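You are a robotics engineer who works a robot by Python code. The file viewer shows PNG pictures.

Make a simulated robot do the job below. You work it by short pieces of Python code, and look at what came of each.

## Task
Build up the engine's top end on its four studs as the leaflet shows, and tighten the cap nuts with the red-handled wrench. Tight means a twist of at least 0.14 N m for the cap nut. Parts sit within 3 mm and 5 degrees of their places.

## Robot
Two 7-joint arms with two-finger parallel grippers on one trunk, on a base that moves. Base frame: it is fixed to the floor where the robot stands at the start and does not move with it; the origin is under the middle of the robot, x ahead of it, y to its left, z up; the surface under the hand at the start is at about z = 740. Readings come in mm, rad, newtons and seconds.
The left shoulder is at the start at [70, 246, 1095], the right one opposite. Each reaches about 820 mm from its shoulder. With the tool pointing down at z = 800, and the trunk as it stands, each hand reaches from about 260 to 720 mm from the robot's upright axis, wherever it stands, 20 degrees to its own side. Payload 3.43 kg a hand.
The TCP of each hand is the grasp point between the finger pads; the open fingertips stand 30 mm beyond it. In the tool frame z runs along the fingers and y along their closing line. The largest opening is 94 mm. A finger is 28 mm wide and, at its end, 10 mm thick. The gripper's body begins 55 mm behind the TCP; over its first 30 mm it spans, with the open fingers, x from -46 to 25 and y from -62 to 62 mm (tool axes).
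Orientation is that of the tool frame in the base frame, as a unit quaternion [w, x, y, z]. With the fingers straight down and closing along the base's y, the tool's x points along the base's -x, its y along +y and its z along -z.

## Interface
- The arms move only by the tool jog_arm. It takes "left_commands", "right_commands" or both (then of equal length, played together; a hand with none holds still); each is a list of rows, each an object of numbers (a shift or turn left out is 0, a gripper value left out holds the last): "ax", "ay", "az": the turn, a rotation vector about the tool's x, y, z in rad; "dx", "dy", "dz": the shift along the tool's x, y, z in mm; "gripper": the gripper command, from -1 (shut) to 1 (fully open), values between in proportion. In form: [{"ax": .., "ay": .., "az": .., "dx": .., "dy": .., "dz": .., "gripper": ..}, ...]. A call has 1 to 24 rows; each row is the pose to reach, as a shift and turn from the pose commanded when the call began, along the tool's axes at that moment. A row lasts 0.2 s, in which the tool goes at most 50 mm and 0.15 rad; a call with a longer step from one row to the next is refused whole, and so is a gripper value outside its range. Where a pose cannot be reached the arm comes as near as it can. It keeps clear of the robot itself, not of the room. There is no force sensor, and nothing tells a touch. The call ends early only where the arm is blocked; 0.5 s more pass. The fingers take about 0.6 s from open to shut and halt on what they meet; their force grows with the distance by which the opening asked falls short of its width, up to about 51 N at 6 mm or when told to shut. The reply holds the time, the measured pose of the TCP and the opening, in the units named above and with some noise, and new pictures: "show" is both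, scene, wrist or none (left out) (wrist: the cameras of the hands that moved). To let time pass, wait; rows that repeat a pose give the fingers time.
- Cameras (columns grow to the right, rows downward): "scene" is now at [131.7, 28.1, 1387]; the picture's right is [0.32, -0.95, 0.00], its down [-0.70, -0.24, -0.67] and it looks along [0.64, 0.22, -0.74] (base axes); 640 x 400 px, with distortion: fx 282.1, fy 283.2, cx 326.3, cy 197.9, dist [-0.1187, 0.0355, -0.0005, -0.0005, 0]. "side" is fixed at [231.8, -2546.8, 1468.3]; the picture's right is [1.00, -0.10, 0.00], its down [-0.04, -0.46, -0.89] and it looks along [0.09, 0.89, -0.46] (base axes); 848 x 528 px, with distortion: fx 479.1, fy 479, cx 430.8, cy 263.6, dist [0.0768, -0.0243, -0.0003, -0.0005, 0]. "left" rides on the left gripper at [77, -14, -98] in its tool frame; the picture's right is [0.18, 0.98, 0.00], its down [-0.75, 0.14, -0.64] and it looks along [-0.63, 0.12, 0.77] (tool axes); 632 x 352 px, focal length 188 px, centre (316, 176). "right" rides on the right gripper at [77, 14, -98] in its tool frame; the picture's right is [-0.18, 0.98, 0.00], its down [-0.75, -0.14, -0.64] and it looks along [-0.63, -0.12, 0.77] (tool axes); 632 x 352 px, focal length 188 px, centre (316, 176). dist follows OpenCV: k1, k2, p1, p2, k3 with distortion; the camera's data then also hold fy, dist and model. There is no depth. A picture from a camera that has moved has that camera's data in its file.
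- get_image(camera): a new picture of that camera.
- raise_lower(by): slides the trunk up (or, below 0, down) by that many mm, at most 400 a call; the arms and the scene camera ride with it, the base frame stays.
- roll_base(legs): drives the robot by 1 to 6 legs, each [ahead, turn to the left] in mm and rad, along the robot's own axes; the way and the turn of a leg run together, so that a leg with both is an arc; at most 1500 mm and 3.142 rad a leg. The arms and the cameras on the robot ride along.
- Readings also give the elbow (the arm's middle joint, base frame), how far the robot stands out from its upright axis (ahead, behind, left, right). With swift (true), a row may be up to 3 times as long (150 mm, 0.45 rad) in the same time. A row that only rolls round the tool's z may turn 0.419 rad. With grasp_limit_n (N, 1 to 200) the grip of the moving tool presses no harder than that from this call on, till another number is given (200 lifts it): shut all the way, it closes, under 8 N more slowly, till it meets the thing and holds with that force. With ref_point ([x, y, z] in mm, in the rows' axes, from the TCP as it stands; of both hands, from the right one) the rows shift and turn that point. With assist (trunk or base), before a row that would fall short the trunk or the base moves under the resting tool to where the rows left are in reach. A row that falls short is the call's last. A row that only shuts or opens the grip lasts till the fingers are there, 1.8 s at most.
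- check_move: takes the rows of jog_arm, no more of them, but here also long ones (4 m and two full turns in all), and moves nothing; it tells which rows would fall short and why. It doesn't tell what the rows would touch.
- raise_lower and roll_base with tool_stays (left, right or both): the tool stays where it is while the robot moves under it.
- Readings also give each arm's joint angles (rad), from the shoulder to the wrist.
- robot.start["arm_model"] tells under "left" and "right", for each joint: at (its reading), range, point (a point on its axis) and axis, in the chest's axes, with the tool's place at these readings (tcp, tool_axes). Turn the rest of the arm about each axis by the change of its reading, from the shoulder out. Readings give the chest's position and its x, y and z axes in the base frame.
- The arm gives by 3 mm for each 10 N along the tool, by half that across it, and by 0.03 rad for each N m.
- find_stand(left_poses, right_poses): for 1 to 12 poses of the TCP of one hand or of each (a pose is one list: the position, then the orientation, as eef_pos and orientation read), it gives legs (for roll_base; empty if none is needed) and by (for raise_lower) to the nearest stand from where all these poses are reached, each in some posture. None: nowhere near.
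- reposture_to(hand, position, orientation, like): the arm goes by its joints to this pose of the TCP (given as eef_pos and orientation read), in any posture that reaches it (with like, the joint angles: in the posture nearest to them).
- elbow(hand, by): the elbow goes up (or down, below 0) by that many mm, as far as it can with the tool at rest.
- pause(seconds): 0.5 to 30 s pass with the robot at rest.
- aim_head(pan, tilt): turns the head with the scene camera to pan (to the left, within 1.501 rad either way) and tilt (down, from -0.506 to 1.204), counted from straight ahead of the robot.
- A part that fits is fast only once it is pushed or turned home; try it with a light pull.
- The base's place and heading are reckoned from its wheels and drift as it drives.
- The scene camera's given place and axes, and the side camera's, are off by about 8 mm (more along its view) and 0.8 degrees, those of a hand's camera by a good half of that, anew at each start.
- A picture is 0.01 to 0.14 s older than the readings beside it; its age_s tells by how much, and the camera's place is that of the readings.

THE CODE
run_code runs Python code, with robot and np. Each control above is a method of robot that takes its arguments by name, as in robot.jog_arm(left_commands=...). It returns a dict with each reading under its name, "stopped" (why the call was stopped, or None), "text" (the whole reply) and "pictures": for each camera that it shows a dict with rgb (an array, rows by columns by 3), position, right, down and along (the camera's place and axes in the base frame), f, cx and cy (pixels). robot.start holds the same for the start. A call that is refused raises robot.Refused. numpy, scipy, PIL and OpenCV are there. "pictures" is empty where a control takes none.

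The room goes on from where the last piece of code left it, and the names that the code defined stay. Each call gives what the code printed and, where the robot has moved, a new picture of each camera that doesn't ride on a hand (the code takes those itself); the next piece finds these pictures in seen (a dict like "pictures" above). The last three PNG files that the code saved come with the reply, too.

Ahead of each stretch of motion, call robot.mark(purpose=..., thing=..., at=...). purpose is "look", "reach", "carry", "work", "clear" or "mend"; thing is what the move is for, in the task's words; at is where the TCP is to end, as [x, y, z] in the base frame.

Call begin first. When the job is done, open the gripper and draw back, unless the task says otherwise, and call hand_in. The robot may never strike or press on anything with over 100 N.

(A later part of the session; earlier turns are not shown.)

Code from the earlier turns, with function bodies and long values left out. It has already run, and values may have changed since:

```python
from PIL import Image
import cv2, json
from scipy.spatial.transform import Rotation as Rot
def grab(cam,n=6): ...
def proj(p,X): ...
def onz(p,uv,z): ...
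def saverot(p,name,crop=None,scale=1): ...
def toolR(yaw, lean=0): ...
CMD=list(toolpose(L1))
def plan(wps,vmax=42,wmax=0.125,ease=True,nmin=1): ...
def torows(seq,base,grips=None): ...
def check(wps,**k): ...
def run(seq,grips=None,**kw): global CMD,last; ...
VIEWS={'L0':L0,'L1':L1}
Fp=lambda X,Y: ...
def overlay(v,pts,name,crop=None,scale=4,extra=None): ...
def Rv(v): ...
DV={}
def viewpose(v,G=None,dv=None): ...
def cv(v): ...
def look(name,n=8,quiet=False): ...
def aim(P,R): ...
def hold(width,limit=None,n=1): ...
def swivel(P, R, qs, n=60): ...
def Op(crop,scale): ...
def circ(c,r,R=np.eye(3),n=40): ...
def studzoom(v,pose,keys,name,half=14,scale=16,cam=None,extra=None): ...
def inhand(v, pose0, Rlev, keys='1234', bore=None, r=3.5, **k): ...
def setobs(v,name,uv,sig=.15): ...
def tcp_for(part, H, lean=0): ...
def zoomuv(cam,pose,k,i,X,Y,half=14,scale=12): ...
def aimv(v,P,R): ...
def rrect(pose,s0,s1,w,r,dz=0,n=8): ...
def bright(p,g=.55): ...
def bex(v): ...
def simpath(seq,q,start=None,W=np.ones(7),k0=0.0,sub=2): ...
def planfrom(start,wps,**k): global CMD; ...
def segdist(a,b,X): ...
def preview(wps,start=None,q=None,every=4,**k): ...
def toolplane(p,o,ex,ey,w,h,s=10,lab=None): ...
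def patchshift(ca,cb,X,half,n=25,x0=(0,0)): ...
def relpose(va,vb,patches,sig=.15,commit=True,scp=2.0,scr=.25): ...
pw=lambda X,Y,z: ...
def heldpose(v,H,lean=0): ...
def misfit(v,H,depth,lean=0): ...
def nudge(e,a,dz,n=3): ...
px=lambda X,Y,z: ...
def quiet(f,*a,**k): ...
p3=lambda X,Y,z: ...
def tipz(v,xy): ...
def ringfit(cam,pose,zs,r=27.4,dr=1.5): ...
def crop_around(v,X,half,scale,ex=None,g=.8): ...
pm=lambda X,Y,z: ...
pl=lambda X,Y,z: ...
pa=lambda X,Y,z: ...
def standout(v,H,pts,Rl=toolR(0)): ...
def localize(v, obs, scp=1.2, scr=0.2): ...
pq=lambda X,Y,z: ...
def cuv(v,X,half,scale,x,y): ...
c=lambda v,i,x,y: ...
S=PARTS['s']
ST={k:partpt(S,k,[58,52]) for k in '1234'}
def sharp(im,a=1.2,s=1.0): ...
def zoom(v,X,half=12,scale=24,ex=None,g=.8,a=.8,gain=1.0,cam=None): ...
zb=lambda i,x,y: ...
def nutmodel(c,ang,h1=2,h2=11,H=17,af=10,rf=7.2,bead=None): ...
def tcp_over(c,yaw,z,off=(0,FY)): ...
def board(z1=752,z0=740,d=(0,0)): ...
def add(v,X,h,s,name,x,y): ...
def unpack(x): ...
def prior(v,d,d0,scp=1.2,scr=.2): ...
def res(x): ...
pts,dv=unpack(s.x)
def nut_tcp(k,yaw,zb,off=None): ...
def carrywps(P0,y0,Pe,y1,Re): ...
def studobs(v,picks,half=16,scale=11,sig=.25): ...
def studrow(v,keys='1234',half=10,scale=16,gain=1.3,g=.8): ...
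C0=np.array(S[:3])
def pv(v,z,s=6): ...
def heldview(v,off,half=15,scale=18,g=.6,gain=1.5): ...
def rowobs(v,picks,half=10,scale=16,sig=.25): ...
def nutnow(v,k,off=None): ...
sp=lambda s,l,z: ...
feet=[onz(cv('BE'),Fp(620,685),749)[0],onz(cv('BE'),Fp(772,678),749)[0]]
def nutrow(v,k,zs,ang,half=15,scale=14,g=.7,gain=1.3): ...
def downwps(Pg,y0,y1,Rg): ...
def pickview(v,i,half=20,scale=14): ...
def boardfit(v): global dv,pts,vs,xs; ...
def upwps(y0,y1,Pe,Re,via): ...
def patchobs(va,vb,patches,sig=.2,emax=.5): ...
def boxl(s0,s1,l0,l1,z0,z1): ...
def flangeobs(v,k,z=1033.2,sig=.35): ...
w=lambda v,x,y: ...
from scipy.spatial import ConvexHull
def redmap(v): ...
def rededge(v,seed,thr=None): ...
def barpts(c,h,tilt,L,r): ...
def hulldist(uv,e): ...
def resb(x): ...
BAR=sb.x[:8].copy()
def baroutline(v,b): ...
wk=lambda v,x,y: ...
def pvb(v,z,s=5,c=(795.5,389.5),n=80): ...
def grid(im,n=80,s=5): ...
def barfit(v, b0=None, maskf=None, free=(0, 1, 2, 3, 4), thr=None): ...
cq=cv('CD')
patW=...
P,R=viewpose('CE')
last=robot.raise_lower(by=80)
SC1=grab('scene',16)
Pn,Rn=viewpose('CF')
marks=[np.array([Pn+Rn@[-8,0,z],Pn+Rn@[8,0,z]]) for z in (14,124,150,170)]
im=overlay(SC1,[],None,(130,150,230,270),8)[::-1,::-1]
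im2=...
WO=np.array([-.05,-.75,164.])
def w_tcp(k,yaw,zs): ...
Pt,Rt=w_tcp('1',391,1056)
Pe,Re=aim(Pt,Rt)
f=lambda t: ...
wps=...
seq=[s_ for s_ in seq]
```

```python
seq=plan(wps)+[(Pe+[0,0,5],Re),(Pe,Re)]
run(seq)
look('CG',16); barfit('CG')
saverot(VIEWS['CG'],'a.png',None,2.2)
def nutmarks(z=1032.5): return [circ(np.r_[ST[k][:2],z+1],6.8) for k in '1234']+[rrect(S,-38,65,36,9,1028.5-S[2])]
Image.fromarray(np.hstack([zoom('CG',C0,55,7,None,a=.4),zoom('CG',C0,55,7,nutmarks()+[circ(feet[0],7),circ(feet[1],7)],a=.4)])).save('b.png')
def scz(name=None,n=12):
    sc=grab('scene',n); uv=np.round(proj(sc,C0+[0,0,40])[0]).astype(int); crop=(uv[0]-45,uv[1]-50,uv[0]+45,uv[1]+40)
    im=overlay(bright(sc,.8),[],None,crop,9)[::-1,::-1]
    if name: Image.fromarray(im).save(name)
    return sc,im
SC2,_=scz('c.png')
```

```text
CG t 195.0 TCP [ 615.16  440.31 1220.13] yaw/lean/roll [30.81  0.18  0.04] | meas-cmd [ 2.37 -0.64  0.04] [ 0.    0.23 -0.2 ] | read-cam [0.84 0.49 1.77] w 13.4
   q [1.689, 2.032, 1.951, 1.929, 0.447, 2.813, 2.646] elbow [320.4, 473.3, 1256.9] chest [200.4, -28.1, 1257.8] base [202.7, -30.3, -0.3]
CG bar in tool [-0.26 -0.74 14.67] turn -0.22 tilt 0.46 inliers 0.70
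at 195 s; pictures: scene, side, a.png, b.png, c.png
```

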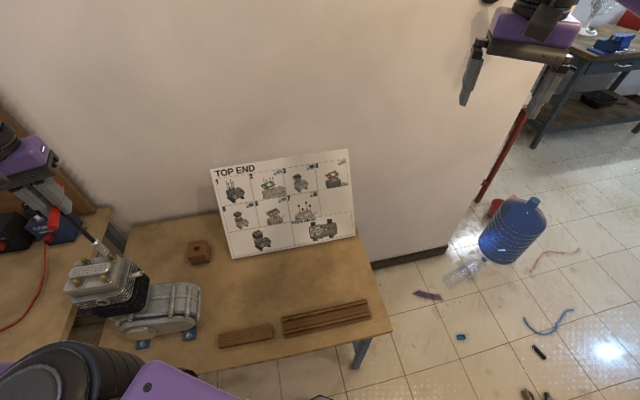

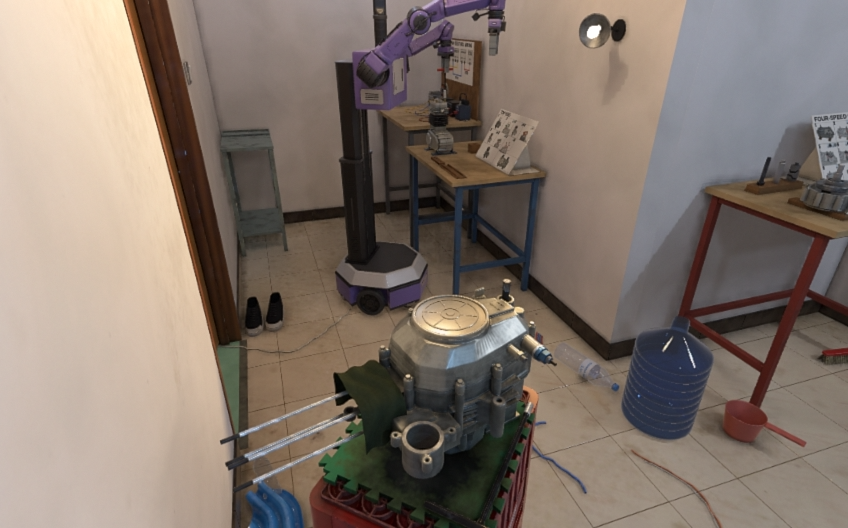

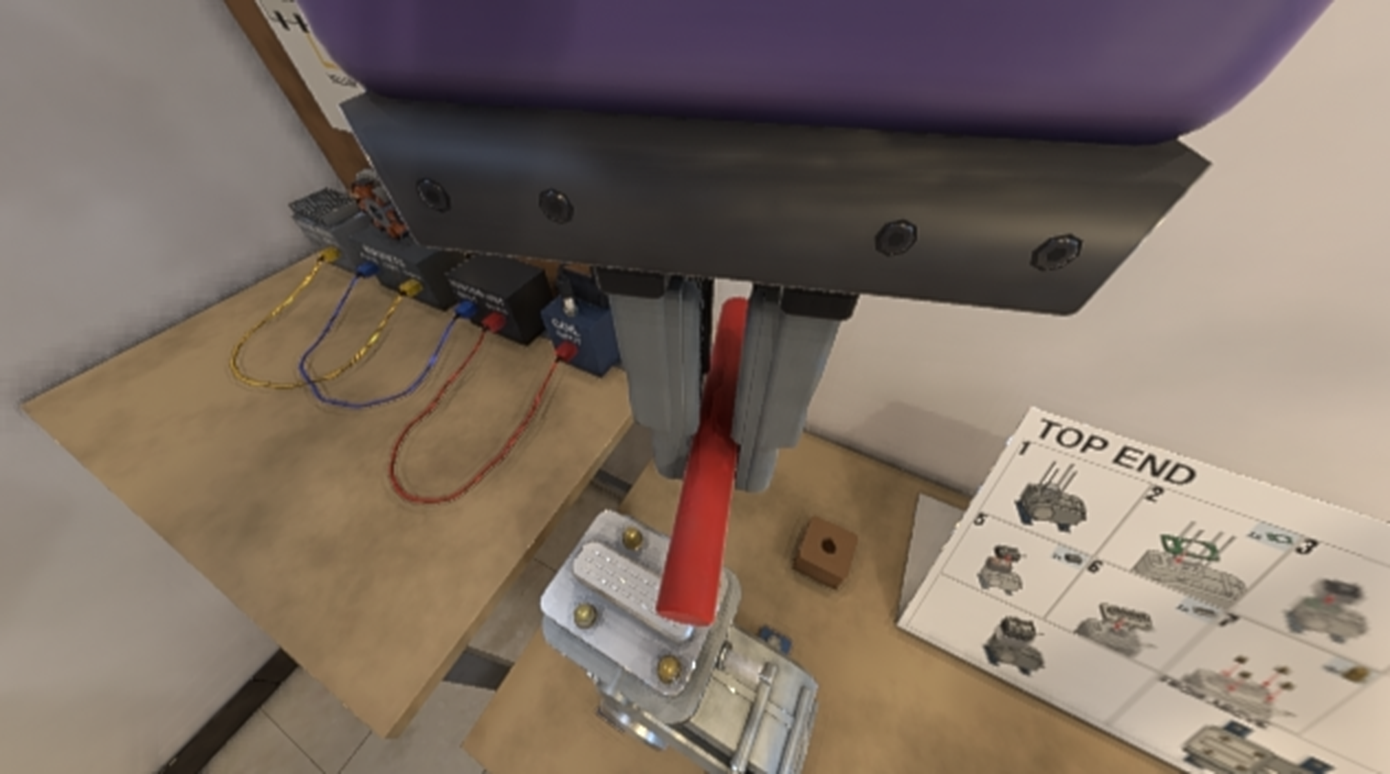

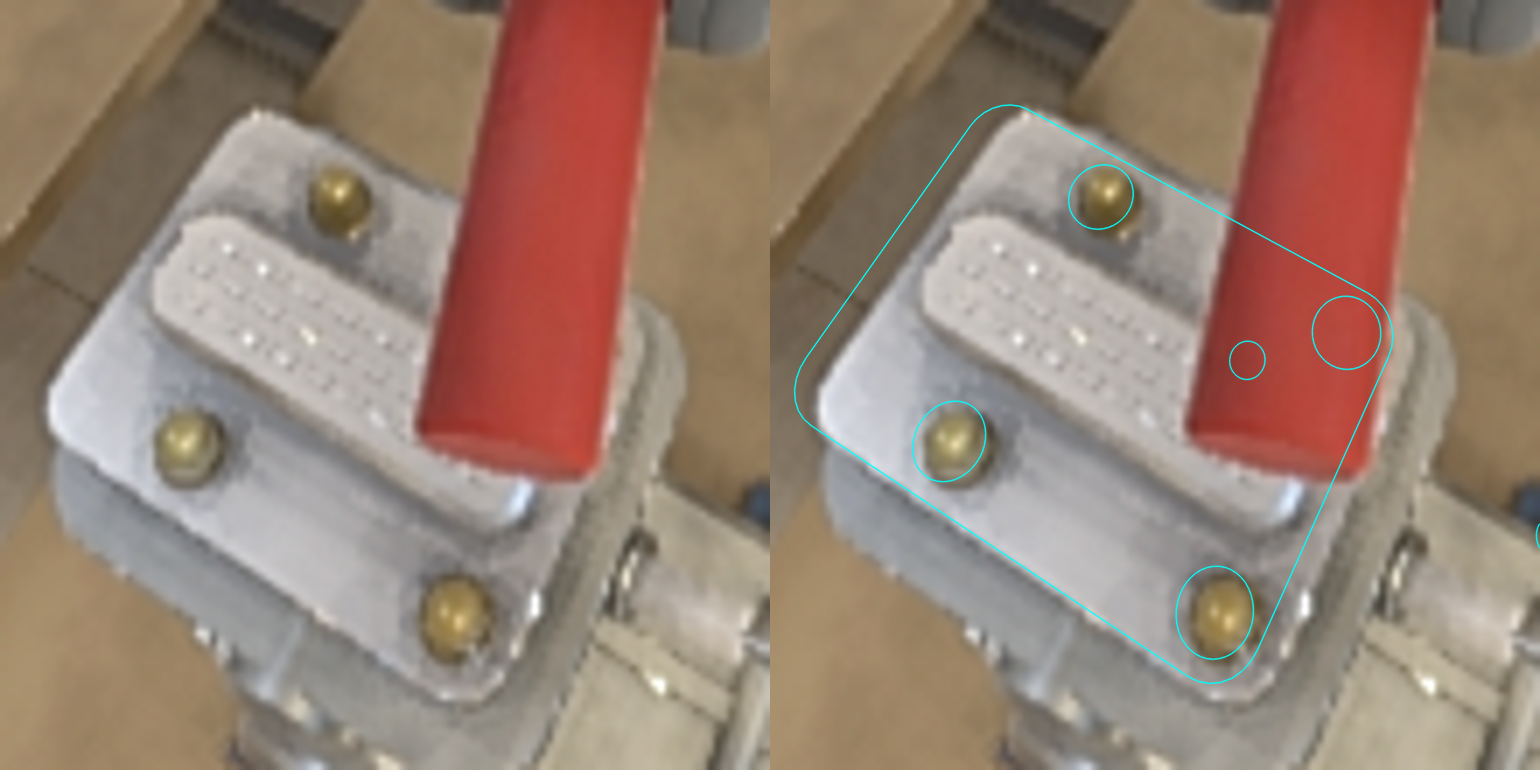

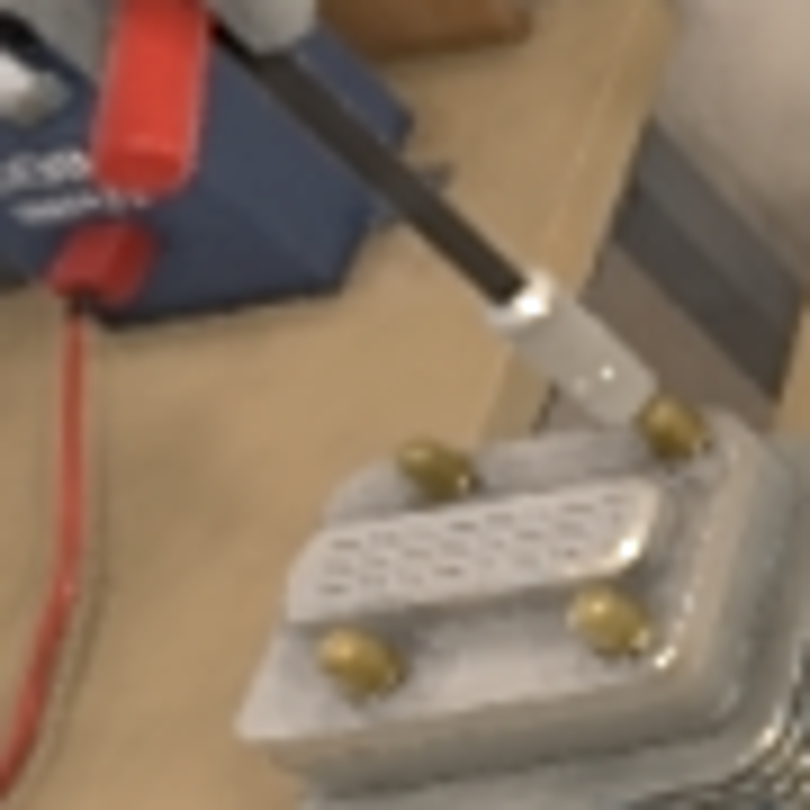

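```python
def nutcloud(c):
    t=np.linspace(0,2*np.pi,24,endpoint=False); ring=lambda r,z:np.array(c)+np.stack([r*np.cos(t),r*np.sin(t),0*t+z],1)
    return np.vstack([ring(6.7,0.3),ring(6.7,1.5),ring(5.3,10)]+[ring(4.4*np.cos(a),12+4.6*np.sin(a)) for a in np.radians([0,30,55,80])])
def polymask(uv,shape,off,up=4):
    m=np.zeros((shape[0]*up,shape[1]*up),np.uint8); H=uv[ConvexHull(uv).vertices]
    cv2.fillConvexPoly(m,np.round(((H-off+.5)*up-.5)*16).astype(np.int32),1,cv2.LINE_8,4); return cv2.resize(m.astype(np.float32),shape[::-1],interpolation=cv2.INTER_AREA)
def brassobs(v,k,z,sig=.2,cam=None,verbose=True):
    cam=cam or cv(v); c=np.r_[ST[k][:2],z]; uv=proj(cam,nutcloud(c)); lo=np.floor(uv.min(0)).astype(int)-4; hi=np.ceil(uv.max(0)).astype(int)+5
    if lo.min()<0 or hi[0]>cam['rgb'].shape[1] or hi[1]>cam['rgb'].shape[0]: return None
    f=cam['rgb'][lo[1]:hi[1],lo[0]:hi[0]].astype(float); b=(f[...,1]-f[...,2])/(f[...,1]+f[...,2]+10); red=(f[...,0]-f[...,1])/(f[...,0]+f[...,1]+10)
    if (red>.3).sum()>3: return None
    def rs(x):
        m=cv2.GaussianBlur(polymask(uv+x,b.shape,lo),(0,0),.8); wgt=cv2.GaussianBlur(cv2.dilate(polymask(uv+x,b.shape,lo),np.ones((4+1,4+1))),(0,0),.7)
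        A=np.stack([m.ravel(),np.ones(m.size)],1)*wgt.reshape(-1,1); y=b.ravel()*wgt.ravel(); co=np.linalg.lstsq(A,y,rcond=None)[0]
        return np.sqrt(np.sum((A@co-y)**2)/np.sum((y-wgt.ravel()*np.sum(y*wgt.ravel())/np.sum(wgt**2))**2)) if co[0]>0 else 1
    best=min(((rs(np.array([a,b_])),a,b_) for a in np.arange(-2.5,2.6,.5) for b_ in np.arange(-2.5,2.6,.5)))
    best=min(((rs(np.array([a,b_])),a,b_) for a in best[1]+np.arange(-.4,.41,.1) for b_ in best[2]+np.arange(-.4,.41,.1)))
    if verbose: print('   nut',k,'shift %.2f %.2f e %.2f'%(best[1],best[2],best[0]))
    X=c+[0,0,6]; return (X,proj(cam,X)[0]+best[1:],sig) if best[0]<.62 else None
NUTZ={k:1032.6 for k in '1234'}
for v in ('BY','BS'): print(v); [brassobs(v,k,1032.6) for k in '134' if not(v=='BS' and k=='3')]
ob=[x for x in [brassobs('CG',k,NUTZ[k]) for k in '234'] if x]
localize('CG',ob,scp=2)
ob2=patchobs('CF','CG',[(np.r_[BAR[:2],791]+[-20,-22,0],10)],.4)
def socknow(v,k):
    P,R=viewpose(v); c=P+R@WO; print(v,'socket bottom: xy off',c[:2]-ST[k][:2],'z %.2f'%c[2],'yaw %.2f'%(np.degrees(np.arctan2(-R[1,0],-R[0,0]))%360),'tilt',np.degrees(R[:2,2])); return c
socknow('CG','1')
Image.fromarray(np.vstack([np.hstack([overlay(v,[],None,cr,10) for v in ('CE','CF','CG')]) for cr in [(280,200,320,225),(300,60,340,85)]])).save('b.png')
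```

```text
BY
   nut 1 shift 0.40 -0.10 e 0.34
   nut 3 shift 0.50 0.30 e 0.51
   nut 4 shift 0.90 -0.00 e 0.42
BS
   nut 1 shift -0.20 0.10 e 0.50
   nut 4 shift 0.70 0.60 e 0.34
   nut 2 shift -1.80 -0.90 e 0.37
   nut 3 shift -1.90 -1.20 e 0.39
   nut 4 shift -1.60 -1.50 e 0.35
CG dv [-0.15  1.63  2.15  0.14  0.18 -0.06] res px [[0.01, -0.16], [0.05, 0.02], [0.09, 0.33]]
   [775. 368. 791.] shift [ -9.09 -21.36] e 0.99
CG socket bottom: xy off [-0.67  2.03] z 1058.15 yaw 30.94 tilt [-0.18  0.14]
at 195 s; pictures: b.png
```

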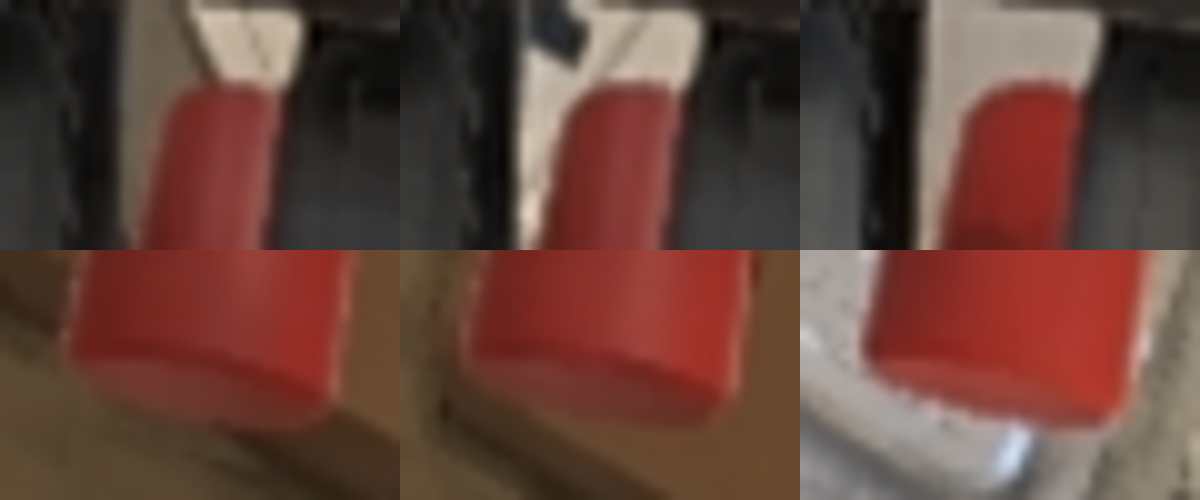

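```python
def scene_check(sc,v,k,name=None,keys='1234',scale=16):
    sh=[]
    for kk in keys:
        r=brassobs(None,kk,NUTZ[kk],cam=sc2fix(sc),verbose=False)
        if r: sh.append(r[1]-proj(sc,r[0])[0])
    sh=np.mean(sh,0); print('scene shift',sh)
    P,R=viewpose(v); c=P+R@WO; Rw=R
    ex=[circ(c,7.8),circ(c-R[:,2]*35,7.8),np.array([c,c-R[:,2]*150]),circ(c-R[:,2]*75,3.5),circ(np.r_[ST[k][:2],NUTZ[k]+1],6.8)]
    uv=np.round(proj(sc,c+[0,0,14])[0]+sh).astype(int); crop=(uv[0]-22,uv[1]-22,uv[0]+22,uv[1]+22)
    im=np.hstack([overlay(bright(sc,.8),[],None,crop,scale,e)[::-1,::-1] for e in (None,[proj(sc,e)+sh for e in ex])])
    if name: Image.fromarray(im).save(name)
    return im
SH0=np.array([0.,0.])
def sc2fix(sc):
    q=dict(sc); q['cx']=sc['cx']+SH0[0]; q['cy']=sc['cy']+SH0[1]; return q
uv=np.round(proj(SC2,C0+[0,0,40])[0]).astype(int)
print(proj(SC2,ST['2']+[0,0,3])[0],np.array([uv[0]-45+(611+.5)/9-.5,uv[1]-50+(622+.5)/9-.5]))
SH0=np.array([uv[0]-45+(611+.5)/9-.5,uv[1]-50+(622+.5)/9-.5])-proj(SC2,ST['2']+[0,0,3])[0]
scene_check(SC2,'CG','1','b.png','234');
```

```text
[103.19 276.93] [104.44 277.67]
scene shift [1.09 0.37]
at 195 s; pictures: b.png
```

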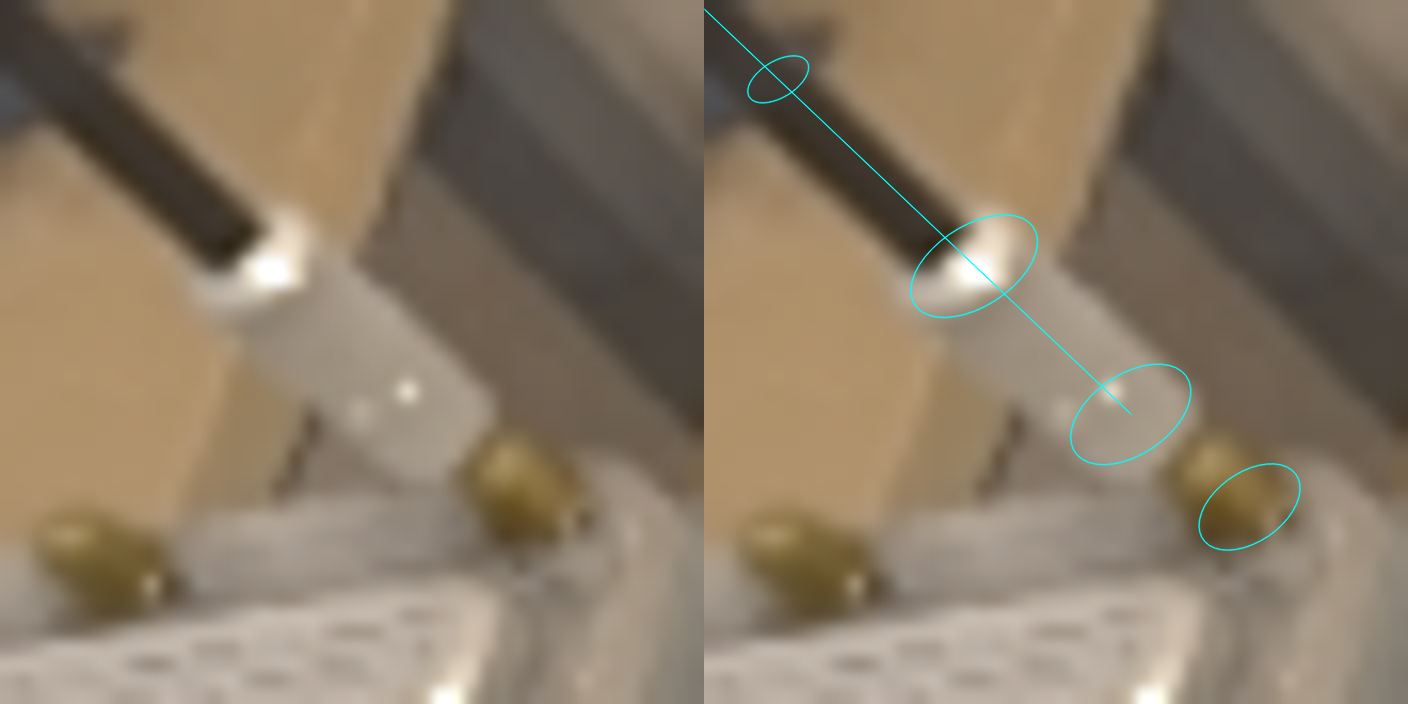

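```python
robot.mark(purpose='work',thing='far right cap nut, with the red-handled wrench',at=[615,440,1199])
WO[2]=165.5
Pc,Rc_=aimv('CG',*w_tcp('1',391,1044.5)); print(Pc-CMD[0])
run([(Pc+[0,0,8],Rc_),(Pc+[0,0,3],Rc_),(Pc,Rc_)])
def engpatches(v):
    # patches for views over the engine: (point, half size)
    return [(np.r_[ST[k][:2],NUTZ[k]+5],9) for k in '1234']+[(sp(56,29,1028.5),11),(sp(56,-29,1028.5),11),(sp(46,0,1040),10),(np.r_[BAR[:2],791],26),(feet[0],14),(feet[1],14)]+EXTRA
cg=cv('CG')
EXTRA=[(onz(cg,Fp(410,485),870)[0],30),(onz(cg,Fp(315,385),870)[0],40),(onz(cg,Fp(388,725),867)[0],20),(onz(cg,Fp(905,620),745)[0],25),(onz(cg,Fp(768,685),868)[0],14),(pts['b2'],30)]
def visible(v,X,half):
    cam=cv(v); P,R=viewpose(v); q=np.array([X+[a*half,b*half,0] for a in (-1,0,1) for b in (-1,0,1)]); uv=proj(cam,q)
    if ((q-cam['position'])@cam['along']).min()<10 or uv.min()<1 or uv[:,0].max()>630 or uv[:,1].max()>350: return False
    return not GMASK[np.round(uv[:,1]).astype(int),np.round(uv[:,0]).astype(int)].any()
GMASK=np.zeros((352,632),np.uint8)
for poly in ([(285,0),(330,100),(415,252),(592,275),(625,430),(650,485),(652,628),(722,632),(738,500),(785,495),(810,445),(868,305),(1085,322),(1222,160),(1345,0)],):
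    cv2.fillPoly(GMASK,[np.round([Fp(*p_) for p_ in poly]).astype(np.int32)],1)
def relw(va,vb,scp=2.5,verbose=False):
    DV[vb]=DV[va].copy()
    pa=[(X,h) for X,h in engpatches(vb) if visible(va,X,h) and visible(vb,X,h)]
    if verbose: relpose(va,vb,pa,scp=scp)
    else:
        quiet(relpose,va,vb,pa,scp=scp); print(vb,'dv',DV[vb],'patches',len(pa))
look('CH',16); relw('CG','CH',verbose=True); socknow('CH','1'); barfit('CH')
SC3=grab('scene',12); scene_check(SC3,'CH','1','b.png','234');
```

```text
[  0.16  -1.65 -12.14]
CH t 196.2 TCP [ 613.79  437.93 1208.42] yaw/lean/roll [30.87 -0.2  -0.08] | meas-cmd [ 0.84 -1.37  0.48] [ 0.23  0.02 -0.2 ] | read-cam [1.11 0.57 0.38] w 13.4
   q [1.766, 2.047, 1.869, 1.96, 0.452, 2.777, 2.686] elbow [316.0, 477.2, 1244.5] chest [200.7, -28.2, 1257.8] base [202.7, -30.3, -0.3]
   [ 564.  427. 1038.] shift [-0.45  0.71] e 0.44
   [ 550.  483. 1038.] shift [-0.56  1.11] e 0.29
   [ 541.  509. 1028.] shift [-0.62  0.93] e 0.09
   [ 597.  523. 1028.] shift [-0.55  0.81] e 0.19
   [ 572.  506. 1040.] shift [-0.6   0.97] e 0.55
   [795. 390. 791.] shift [-1.1   0.29] e 0.24
   [673. 380. 749.] shift [-1.06  0.31] e 0.20
   [499. 795. 870.] shift [-1.66  0.69] e 0.24
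   [ 480. 1048.  870.] shift [-2.14  0.22] e 0.34
   [386. 595. 867.] shift [-1.82  0.63] e 0.38
   [799. 276. 745.] shift [-1.64  0.5 ] e 0.08
   [619. 372. 868.] shift [0.2  0.64] e 0.53
CH dv [-0.35  0.58  1.49  0.25 -0.04 -0.14] +- [0.16 0.16 0.25 0.03 0.03 0.02] res px [0.07 0.14 0.03 0.09 0.12 0.14 0.01 0.07 0.02 0.13]
CH socket bottom: xy off [ 0.44 -0.75] z 1043.84 yaw 30.92 tilt [0.22 0.11]
CH bar in tool [-0.21 -0.74 14.67] turn -0.20 tilt 0.54 inliers 0.69
scene shift [0.99 0.4 ]
at 196 s; pictures: scene, side, b.png
```

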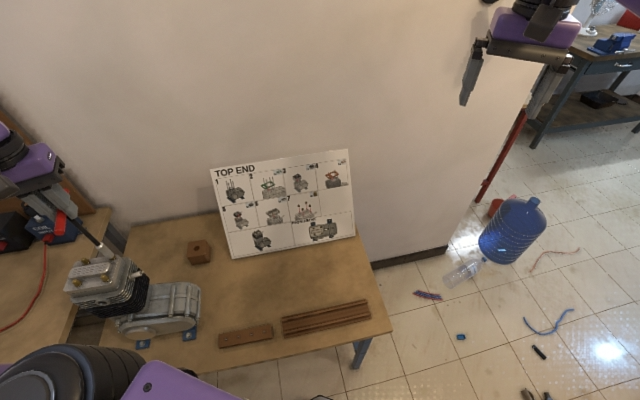

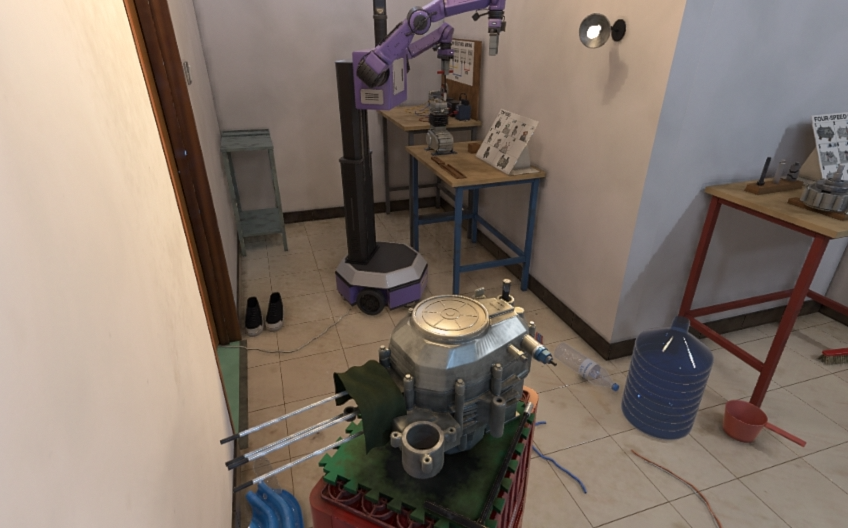

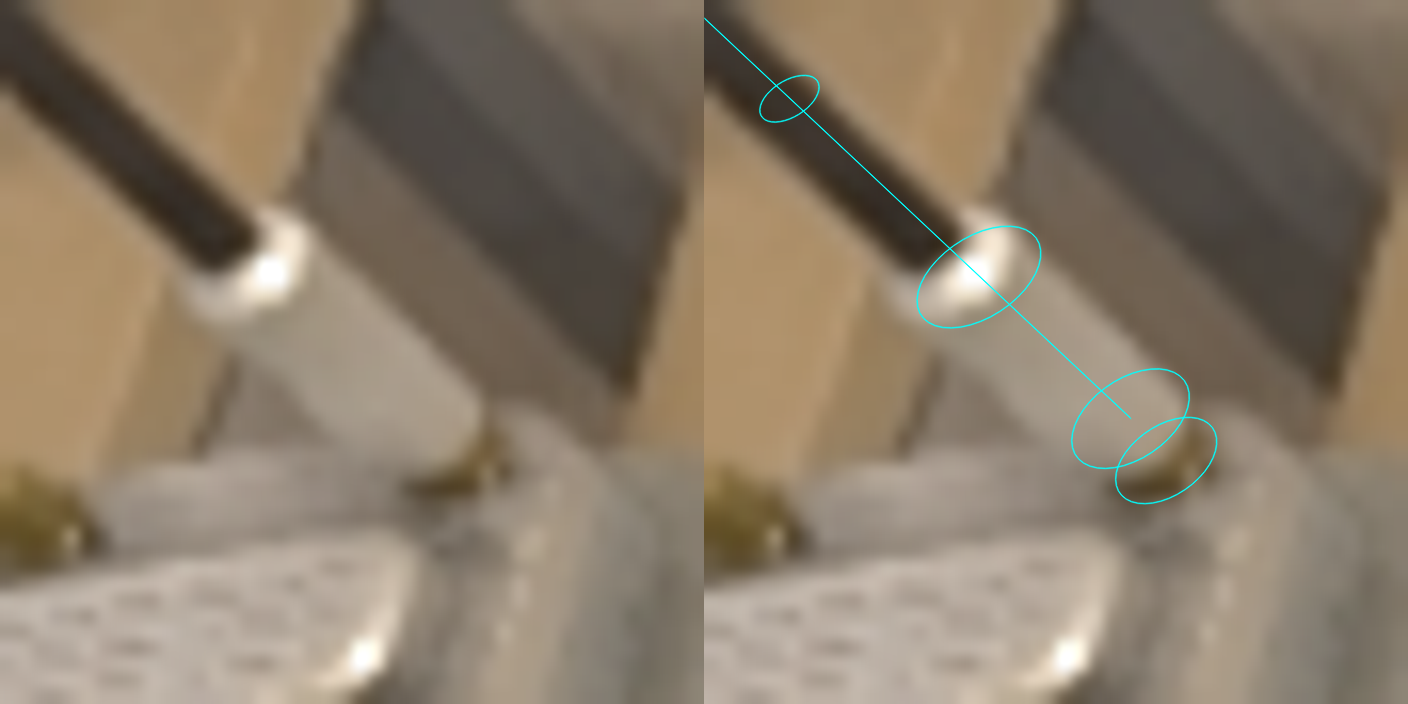

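```python
def wstep(name,prev,k,scene=True):
    look(name,16,True); relw(prev,name); c=socknow(name,k); b,_=barfit(name); print('   width',last['left_width'],'q',last['left_joint angles'],'t',last['t'])
    if scene:
        sc=grab('scene',12); VIEWS['s'+name]=sc; scene_check(sc,name,k,'b.png',[x for x in '1234' if x!=k])
    return c
Pc=CMD[0]+[-.3,.5,-4.5]; Rc_=CMD[1].copy()
run([((CMD[0]+Pc)/2,Rc_),(Pc,Rc_)])
wstep('CI','CH','1');
```

```text
CI dv [-0.39  0.66  1.22  0.25 -0.07 -0.18] +- [0.16 0.16 0.27 0.03 0.04 0.03] res px [0.04 0.06 0.1  0.04 0.13 0.44 0.19 0.12 0.08 0.24]
CI dv [-0.39  0.66  1.22  0.25 -0.07 -0.18] patches 12
CI socket bottom: xy off [ 0.19 -0.15] z 1039.07 yaw 30.88 tilt [0.25 0.11]
CI bar in tool [-0.19 -0.74 14.7 ] turn -0.20 tilt 0.53 inliers 0.69
   width 13.4 q [1.787, 2.054, 1.843, 1.967, 0.454, 2.763, 2.693] t 197.1
scene shift [0.92 0.4 ]
at 197 s; pictures: scene, side, b.png
```

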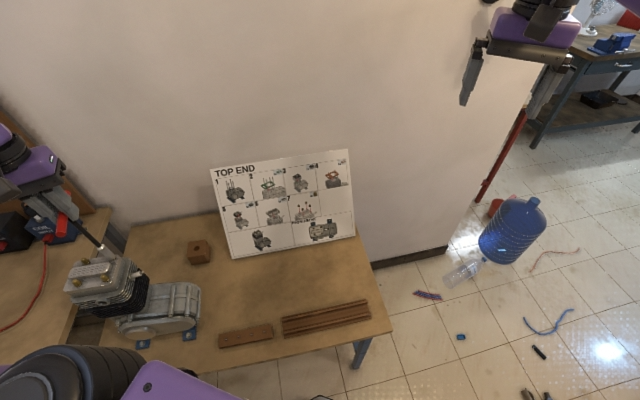

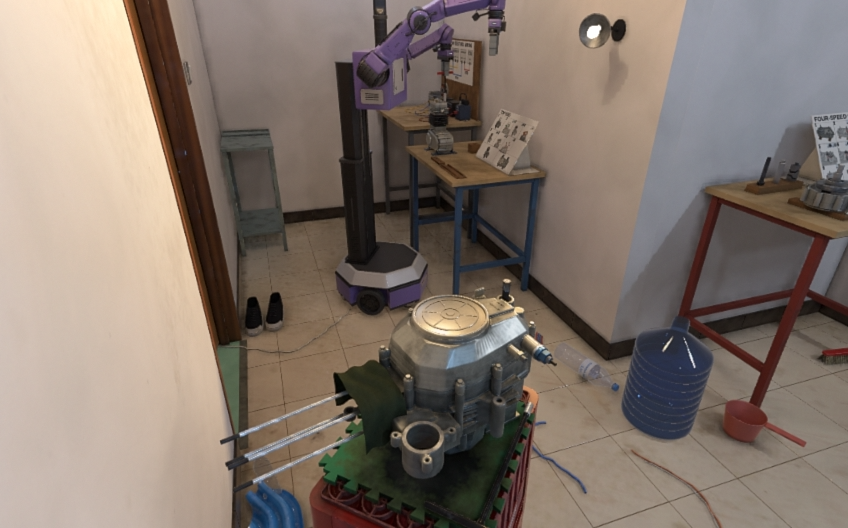

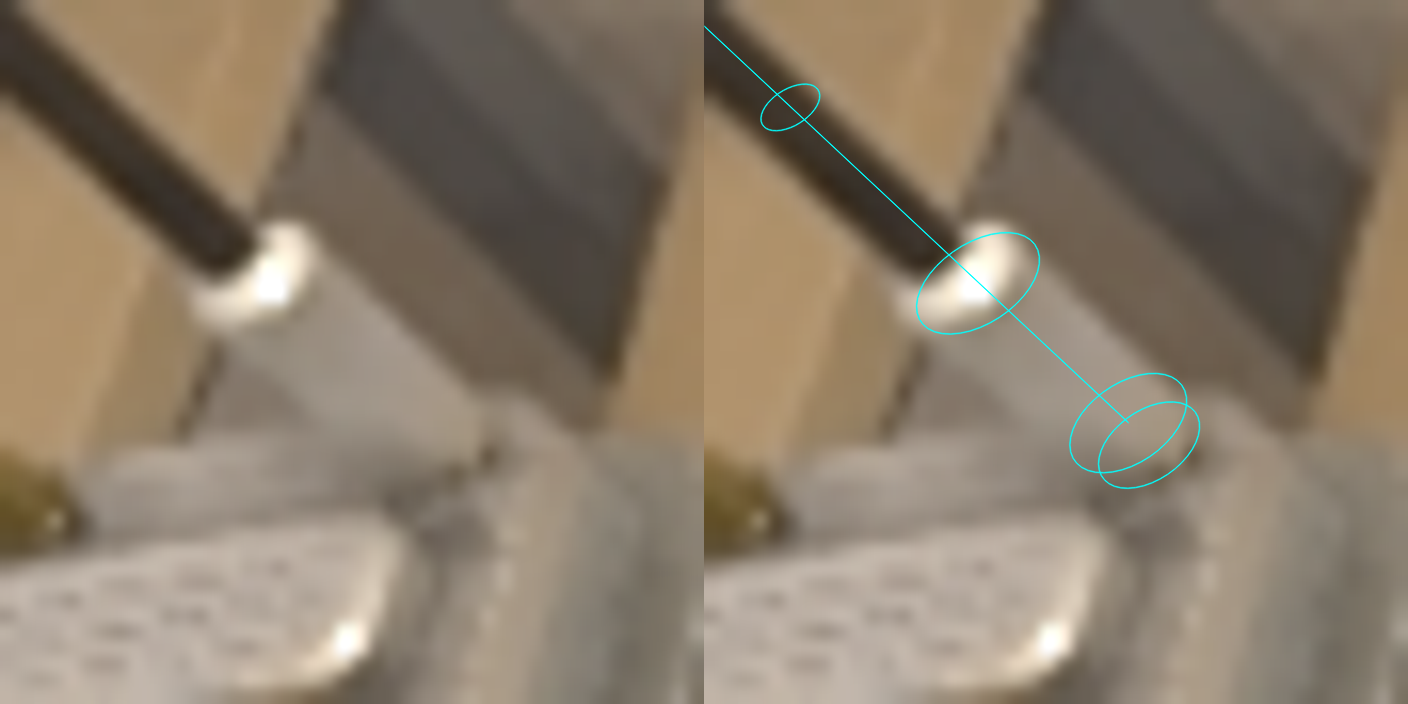

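```python
Pc=CMD[0]+[0,0,-5]; Rc_=CMD[1].copy()
run([((CMD[0]+Pc)/2,Rc_),(Pc,Rc_)])
wstep('CJ','CI','1');
```

```text
CJ dv [-0.36 -0.01  4.9   0.42 -0.23 -0.14] +- [0.16 0.19 0.29 0.04 0.04 0.04] res px [0.1  0.02 0.08 0.14 0.17 0.17 0.36 0.09 0.08 0.27 0.28]
CJ dv [-0.36 -0.01  4.9   0.42 -0.23 -0.14] patches 12
CJ socket bottom: xy off [ 0.68 -0.31] z 1037.76 yaw 30.92 tilt [0.41 0.28]
CJ bar in tool [-0.19 -0.74 14.7 ] turn -0.21 tilt 0.71 inliers 0.69
   width 13.4 q [1.801, 2.054, 1.827, 1.967, 0.452, 2.754, 2.7] t 197.9
scene shift [1.09 0.37]
at 198 s; pictures: scene, side, b.png
```

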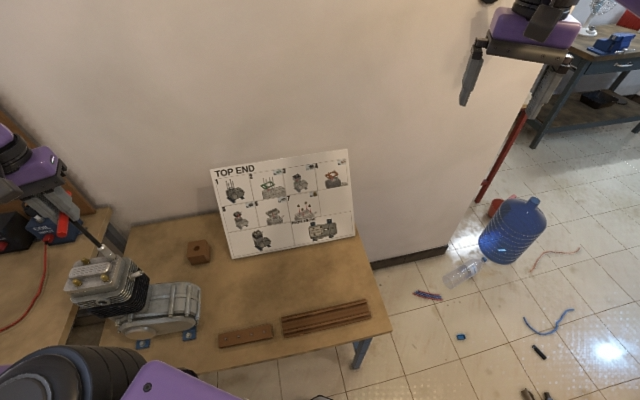

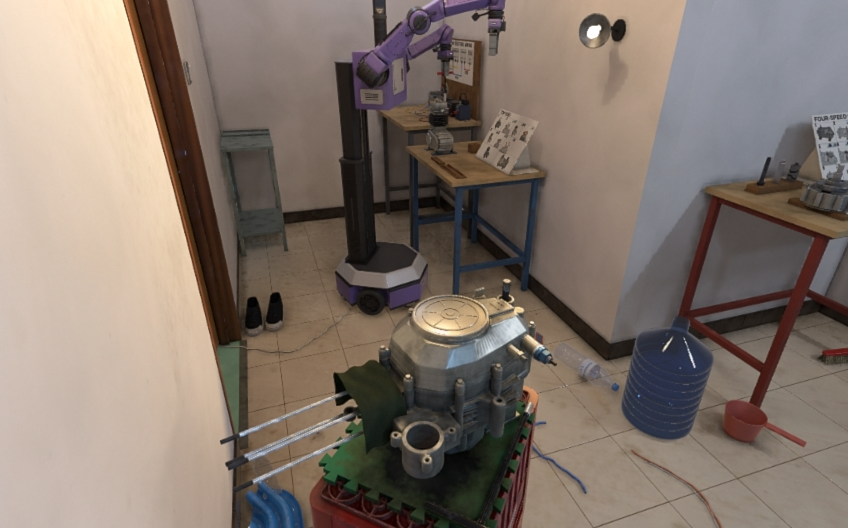

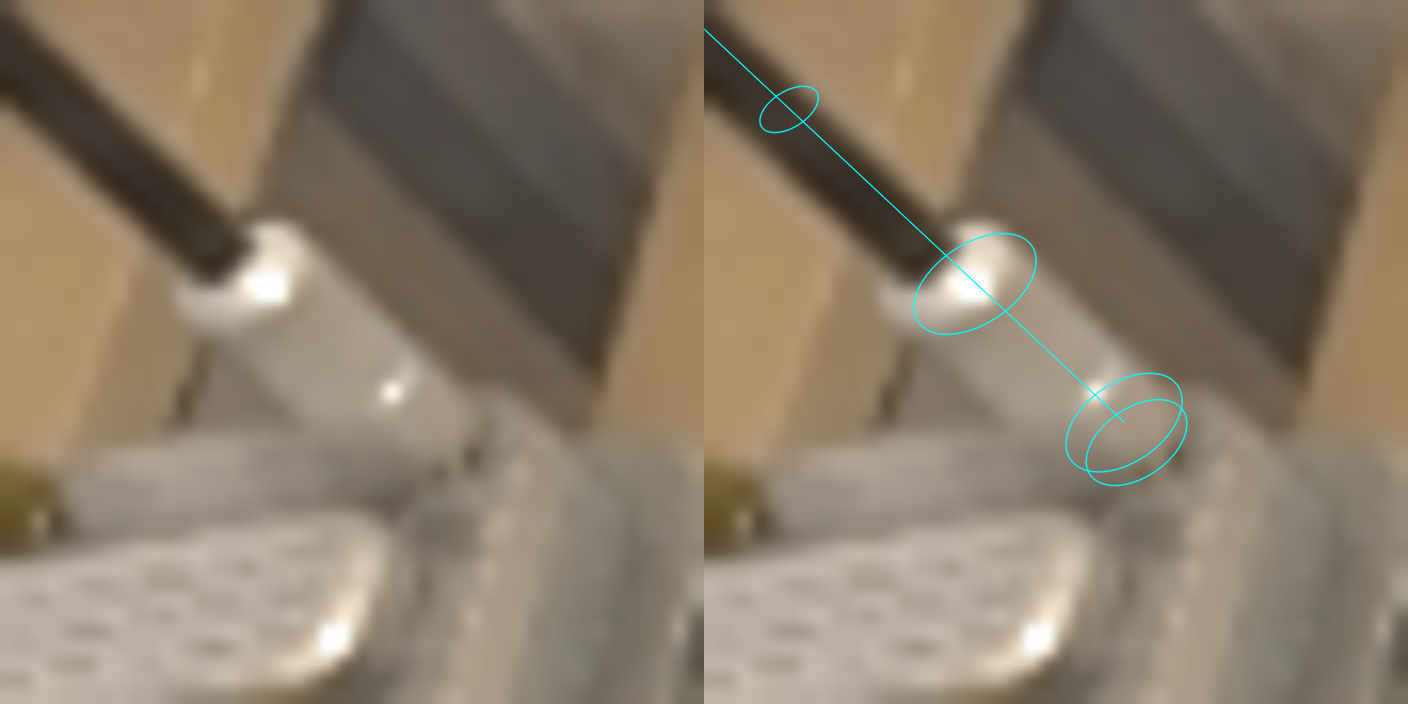

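```python
def cmdyaw(): return np.degrees(np.arctan2(-CMD[1][1,0],-CMD[1][0,0]))
TURN={k:0. for k in '1234'}
def roll(deg,step=20,**kw):
    # pure roll about the tool's z; deg>0 = clockwise seen from above
    global last
    parts=int(np.ceil(abs(deg)/175.))
    for j in range(parts):
        d=deg/parts; n=int(np.ceil(abs(d)/step-1e-6)); a=np.radians(d)*np.arange(1,n+1)/n
        last=robot.jog_arm(left_commands=[{'az':float(x)} for x in a],**kw)
        CMD[1]=CMD[1]@Rot.from_euler('z',d,degrees=True).as_matrix()
        if last['stopped']: print('STOPPED',last['stopped'],last['text']); break
    return last
roll(120); TURN['1']+=120
wstep('CK','CJ','1'); saverot(VIEWS['CK'],'a.png',None,2.2)
```

```text
CK dv [ 0.39  0.29  3.31  0.25 -0.4   0.05] +- [0.55 0.52 0.62 0.08 0.07 0.1 ] res px [0.29 1.06]
CK dv [ 0.39  0.29  3.31  0.25 -0.4   0.05] patches 6
CK socket bottom: xy off [0.72 0.04] z 1036.17 yaw 271.11 tilt [0.58 0.11]
CK bar in tool [-0.56 -0.58 15.38] turn -0.06 tilt 0.04 inliers 0.54
   width 13.4 q [1.457, 2.122, 2.03, 1.967, 0.873, 2.386, 0.878] t 199.6
scene shift [0.95 0.37]
at 200 s; pictures: scene, side, b.png, a.png
```

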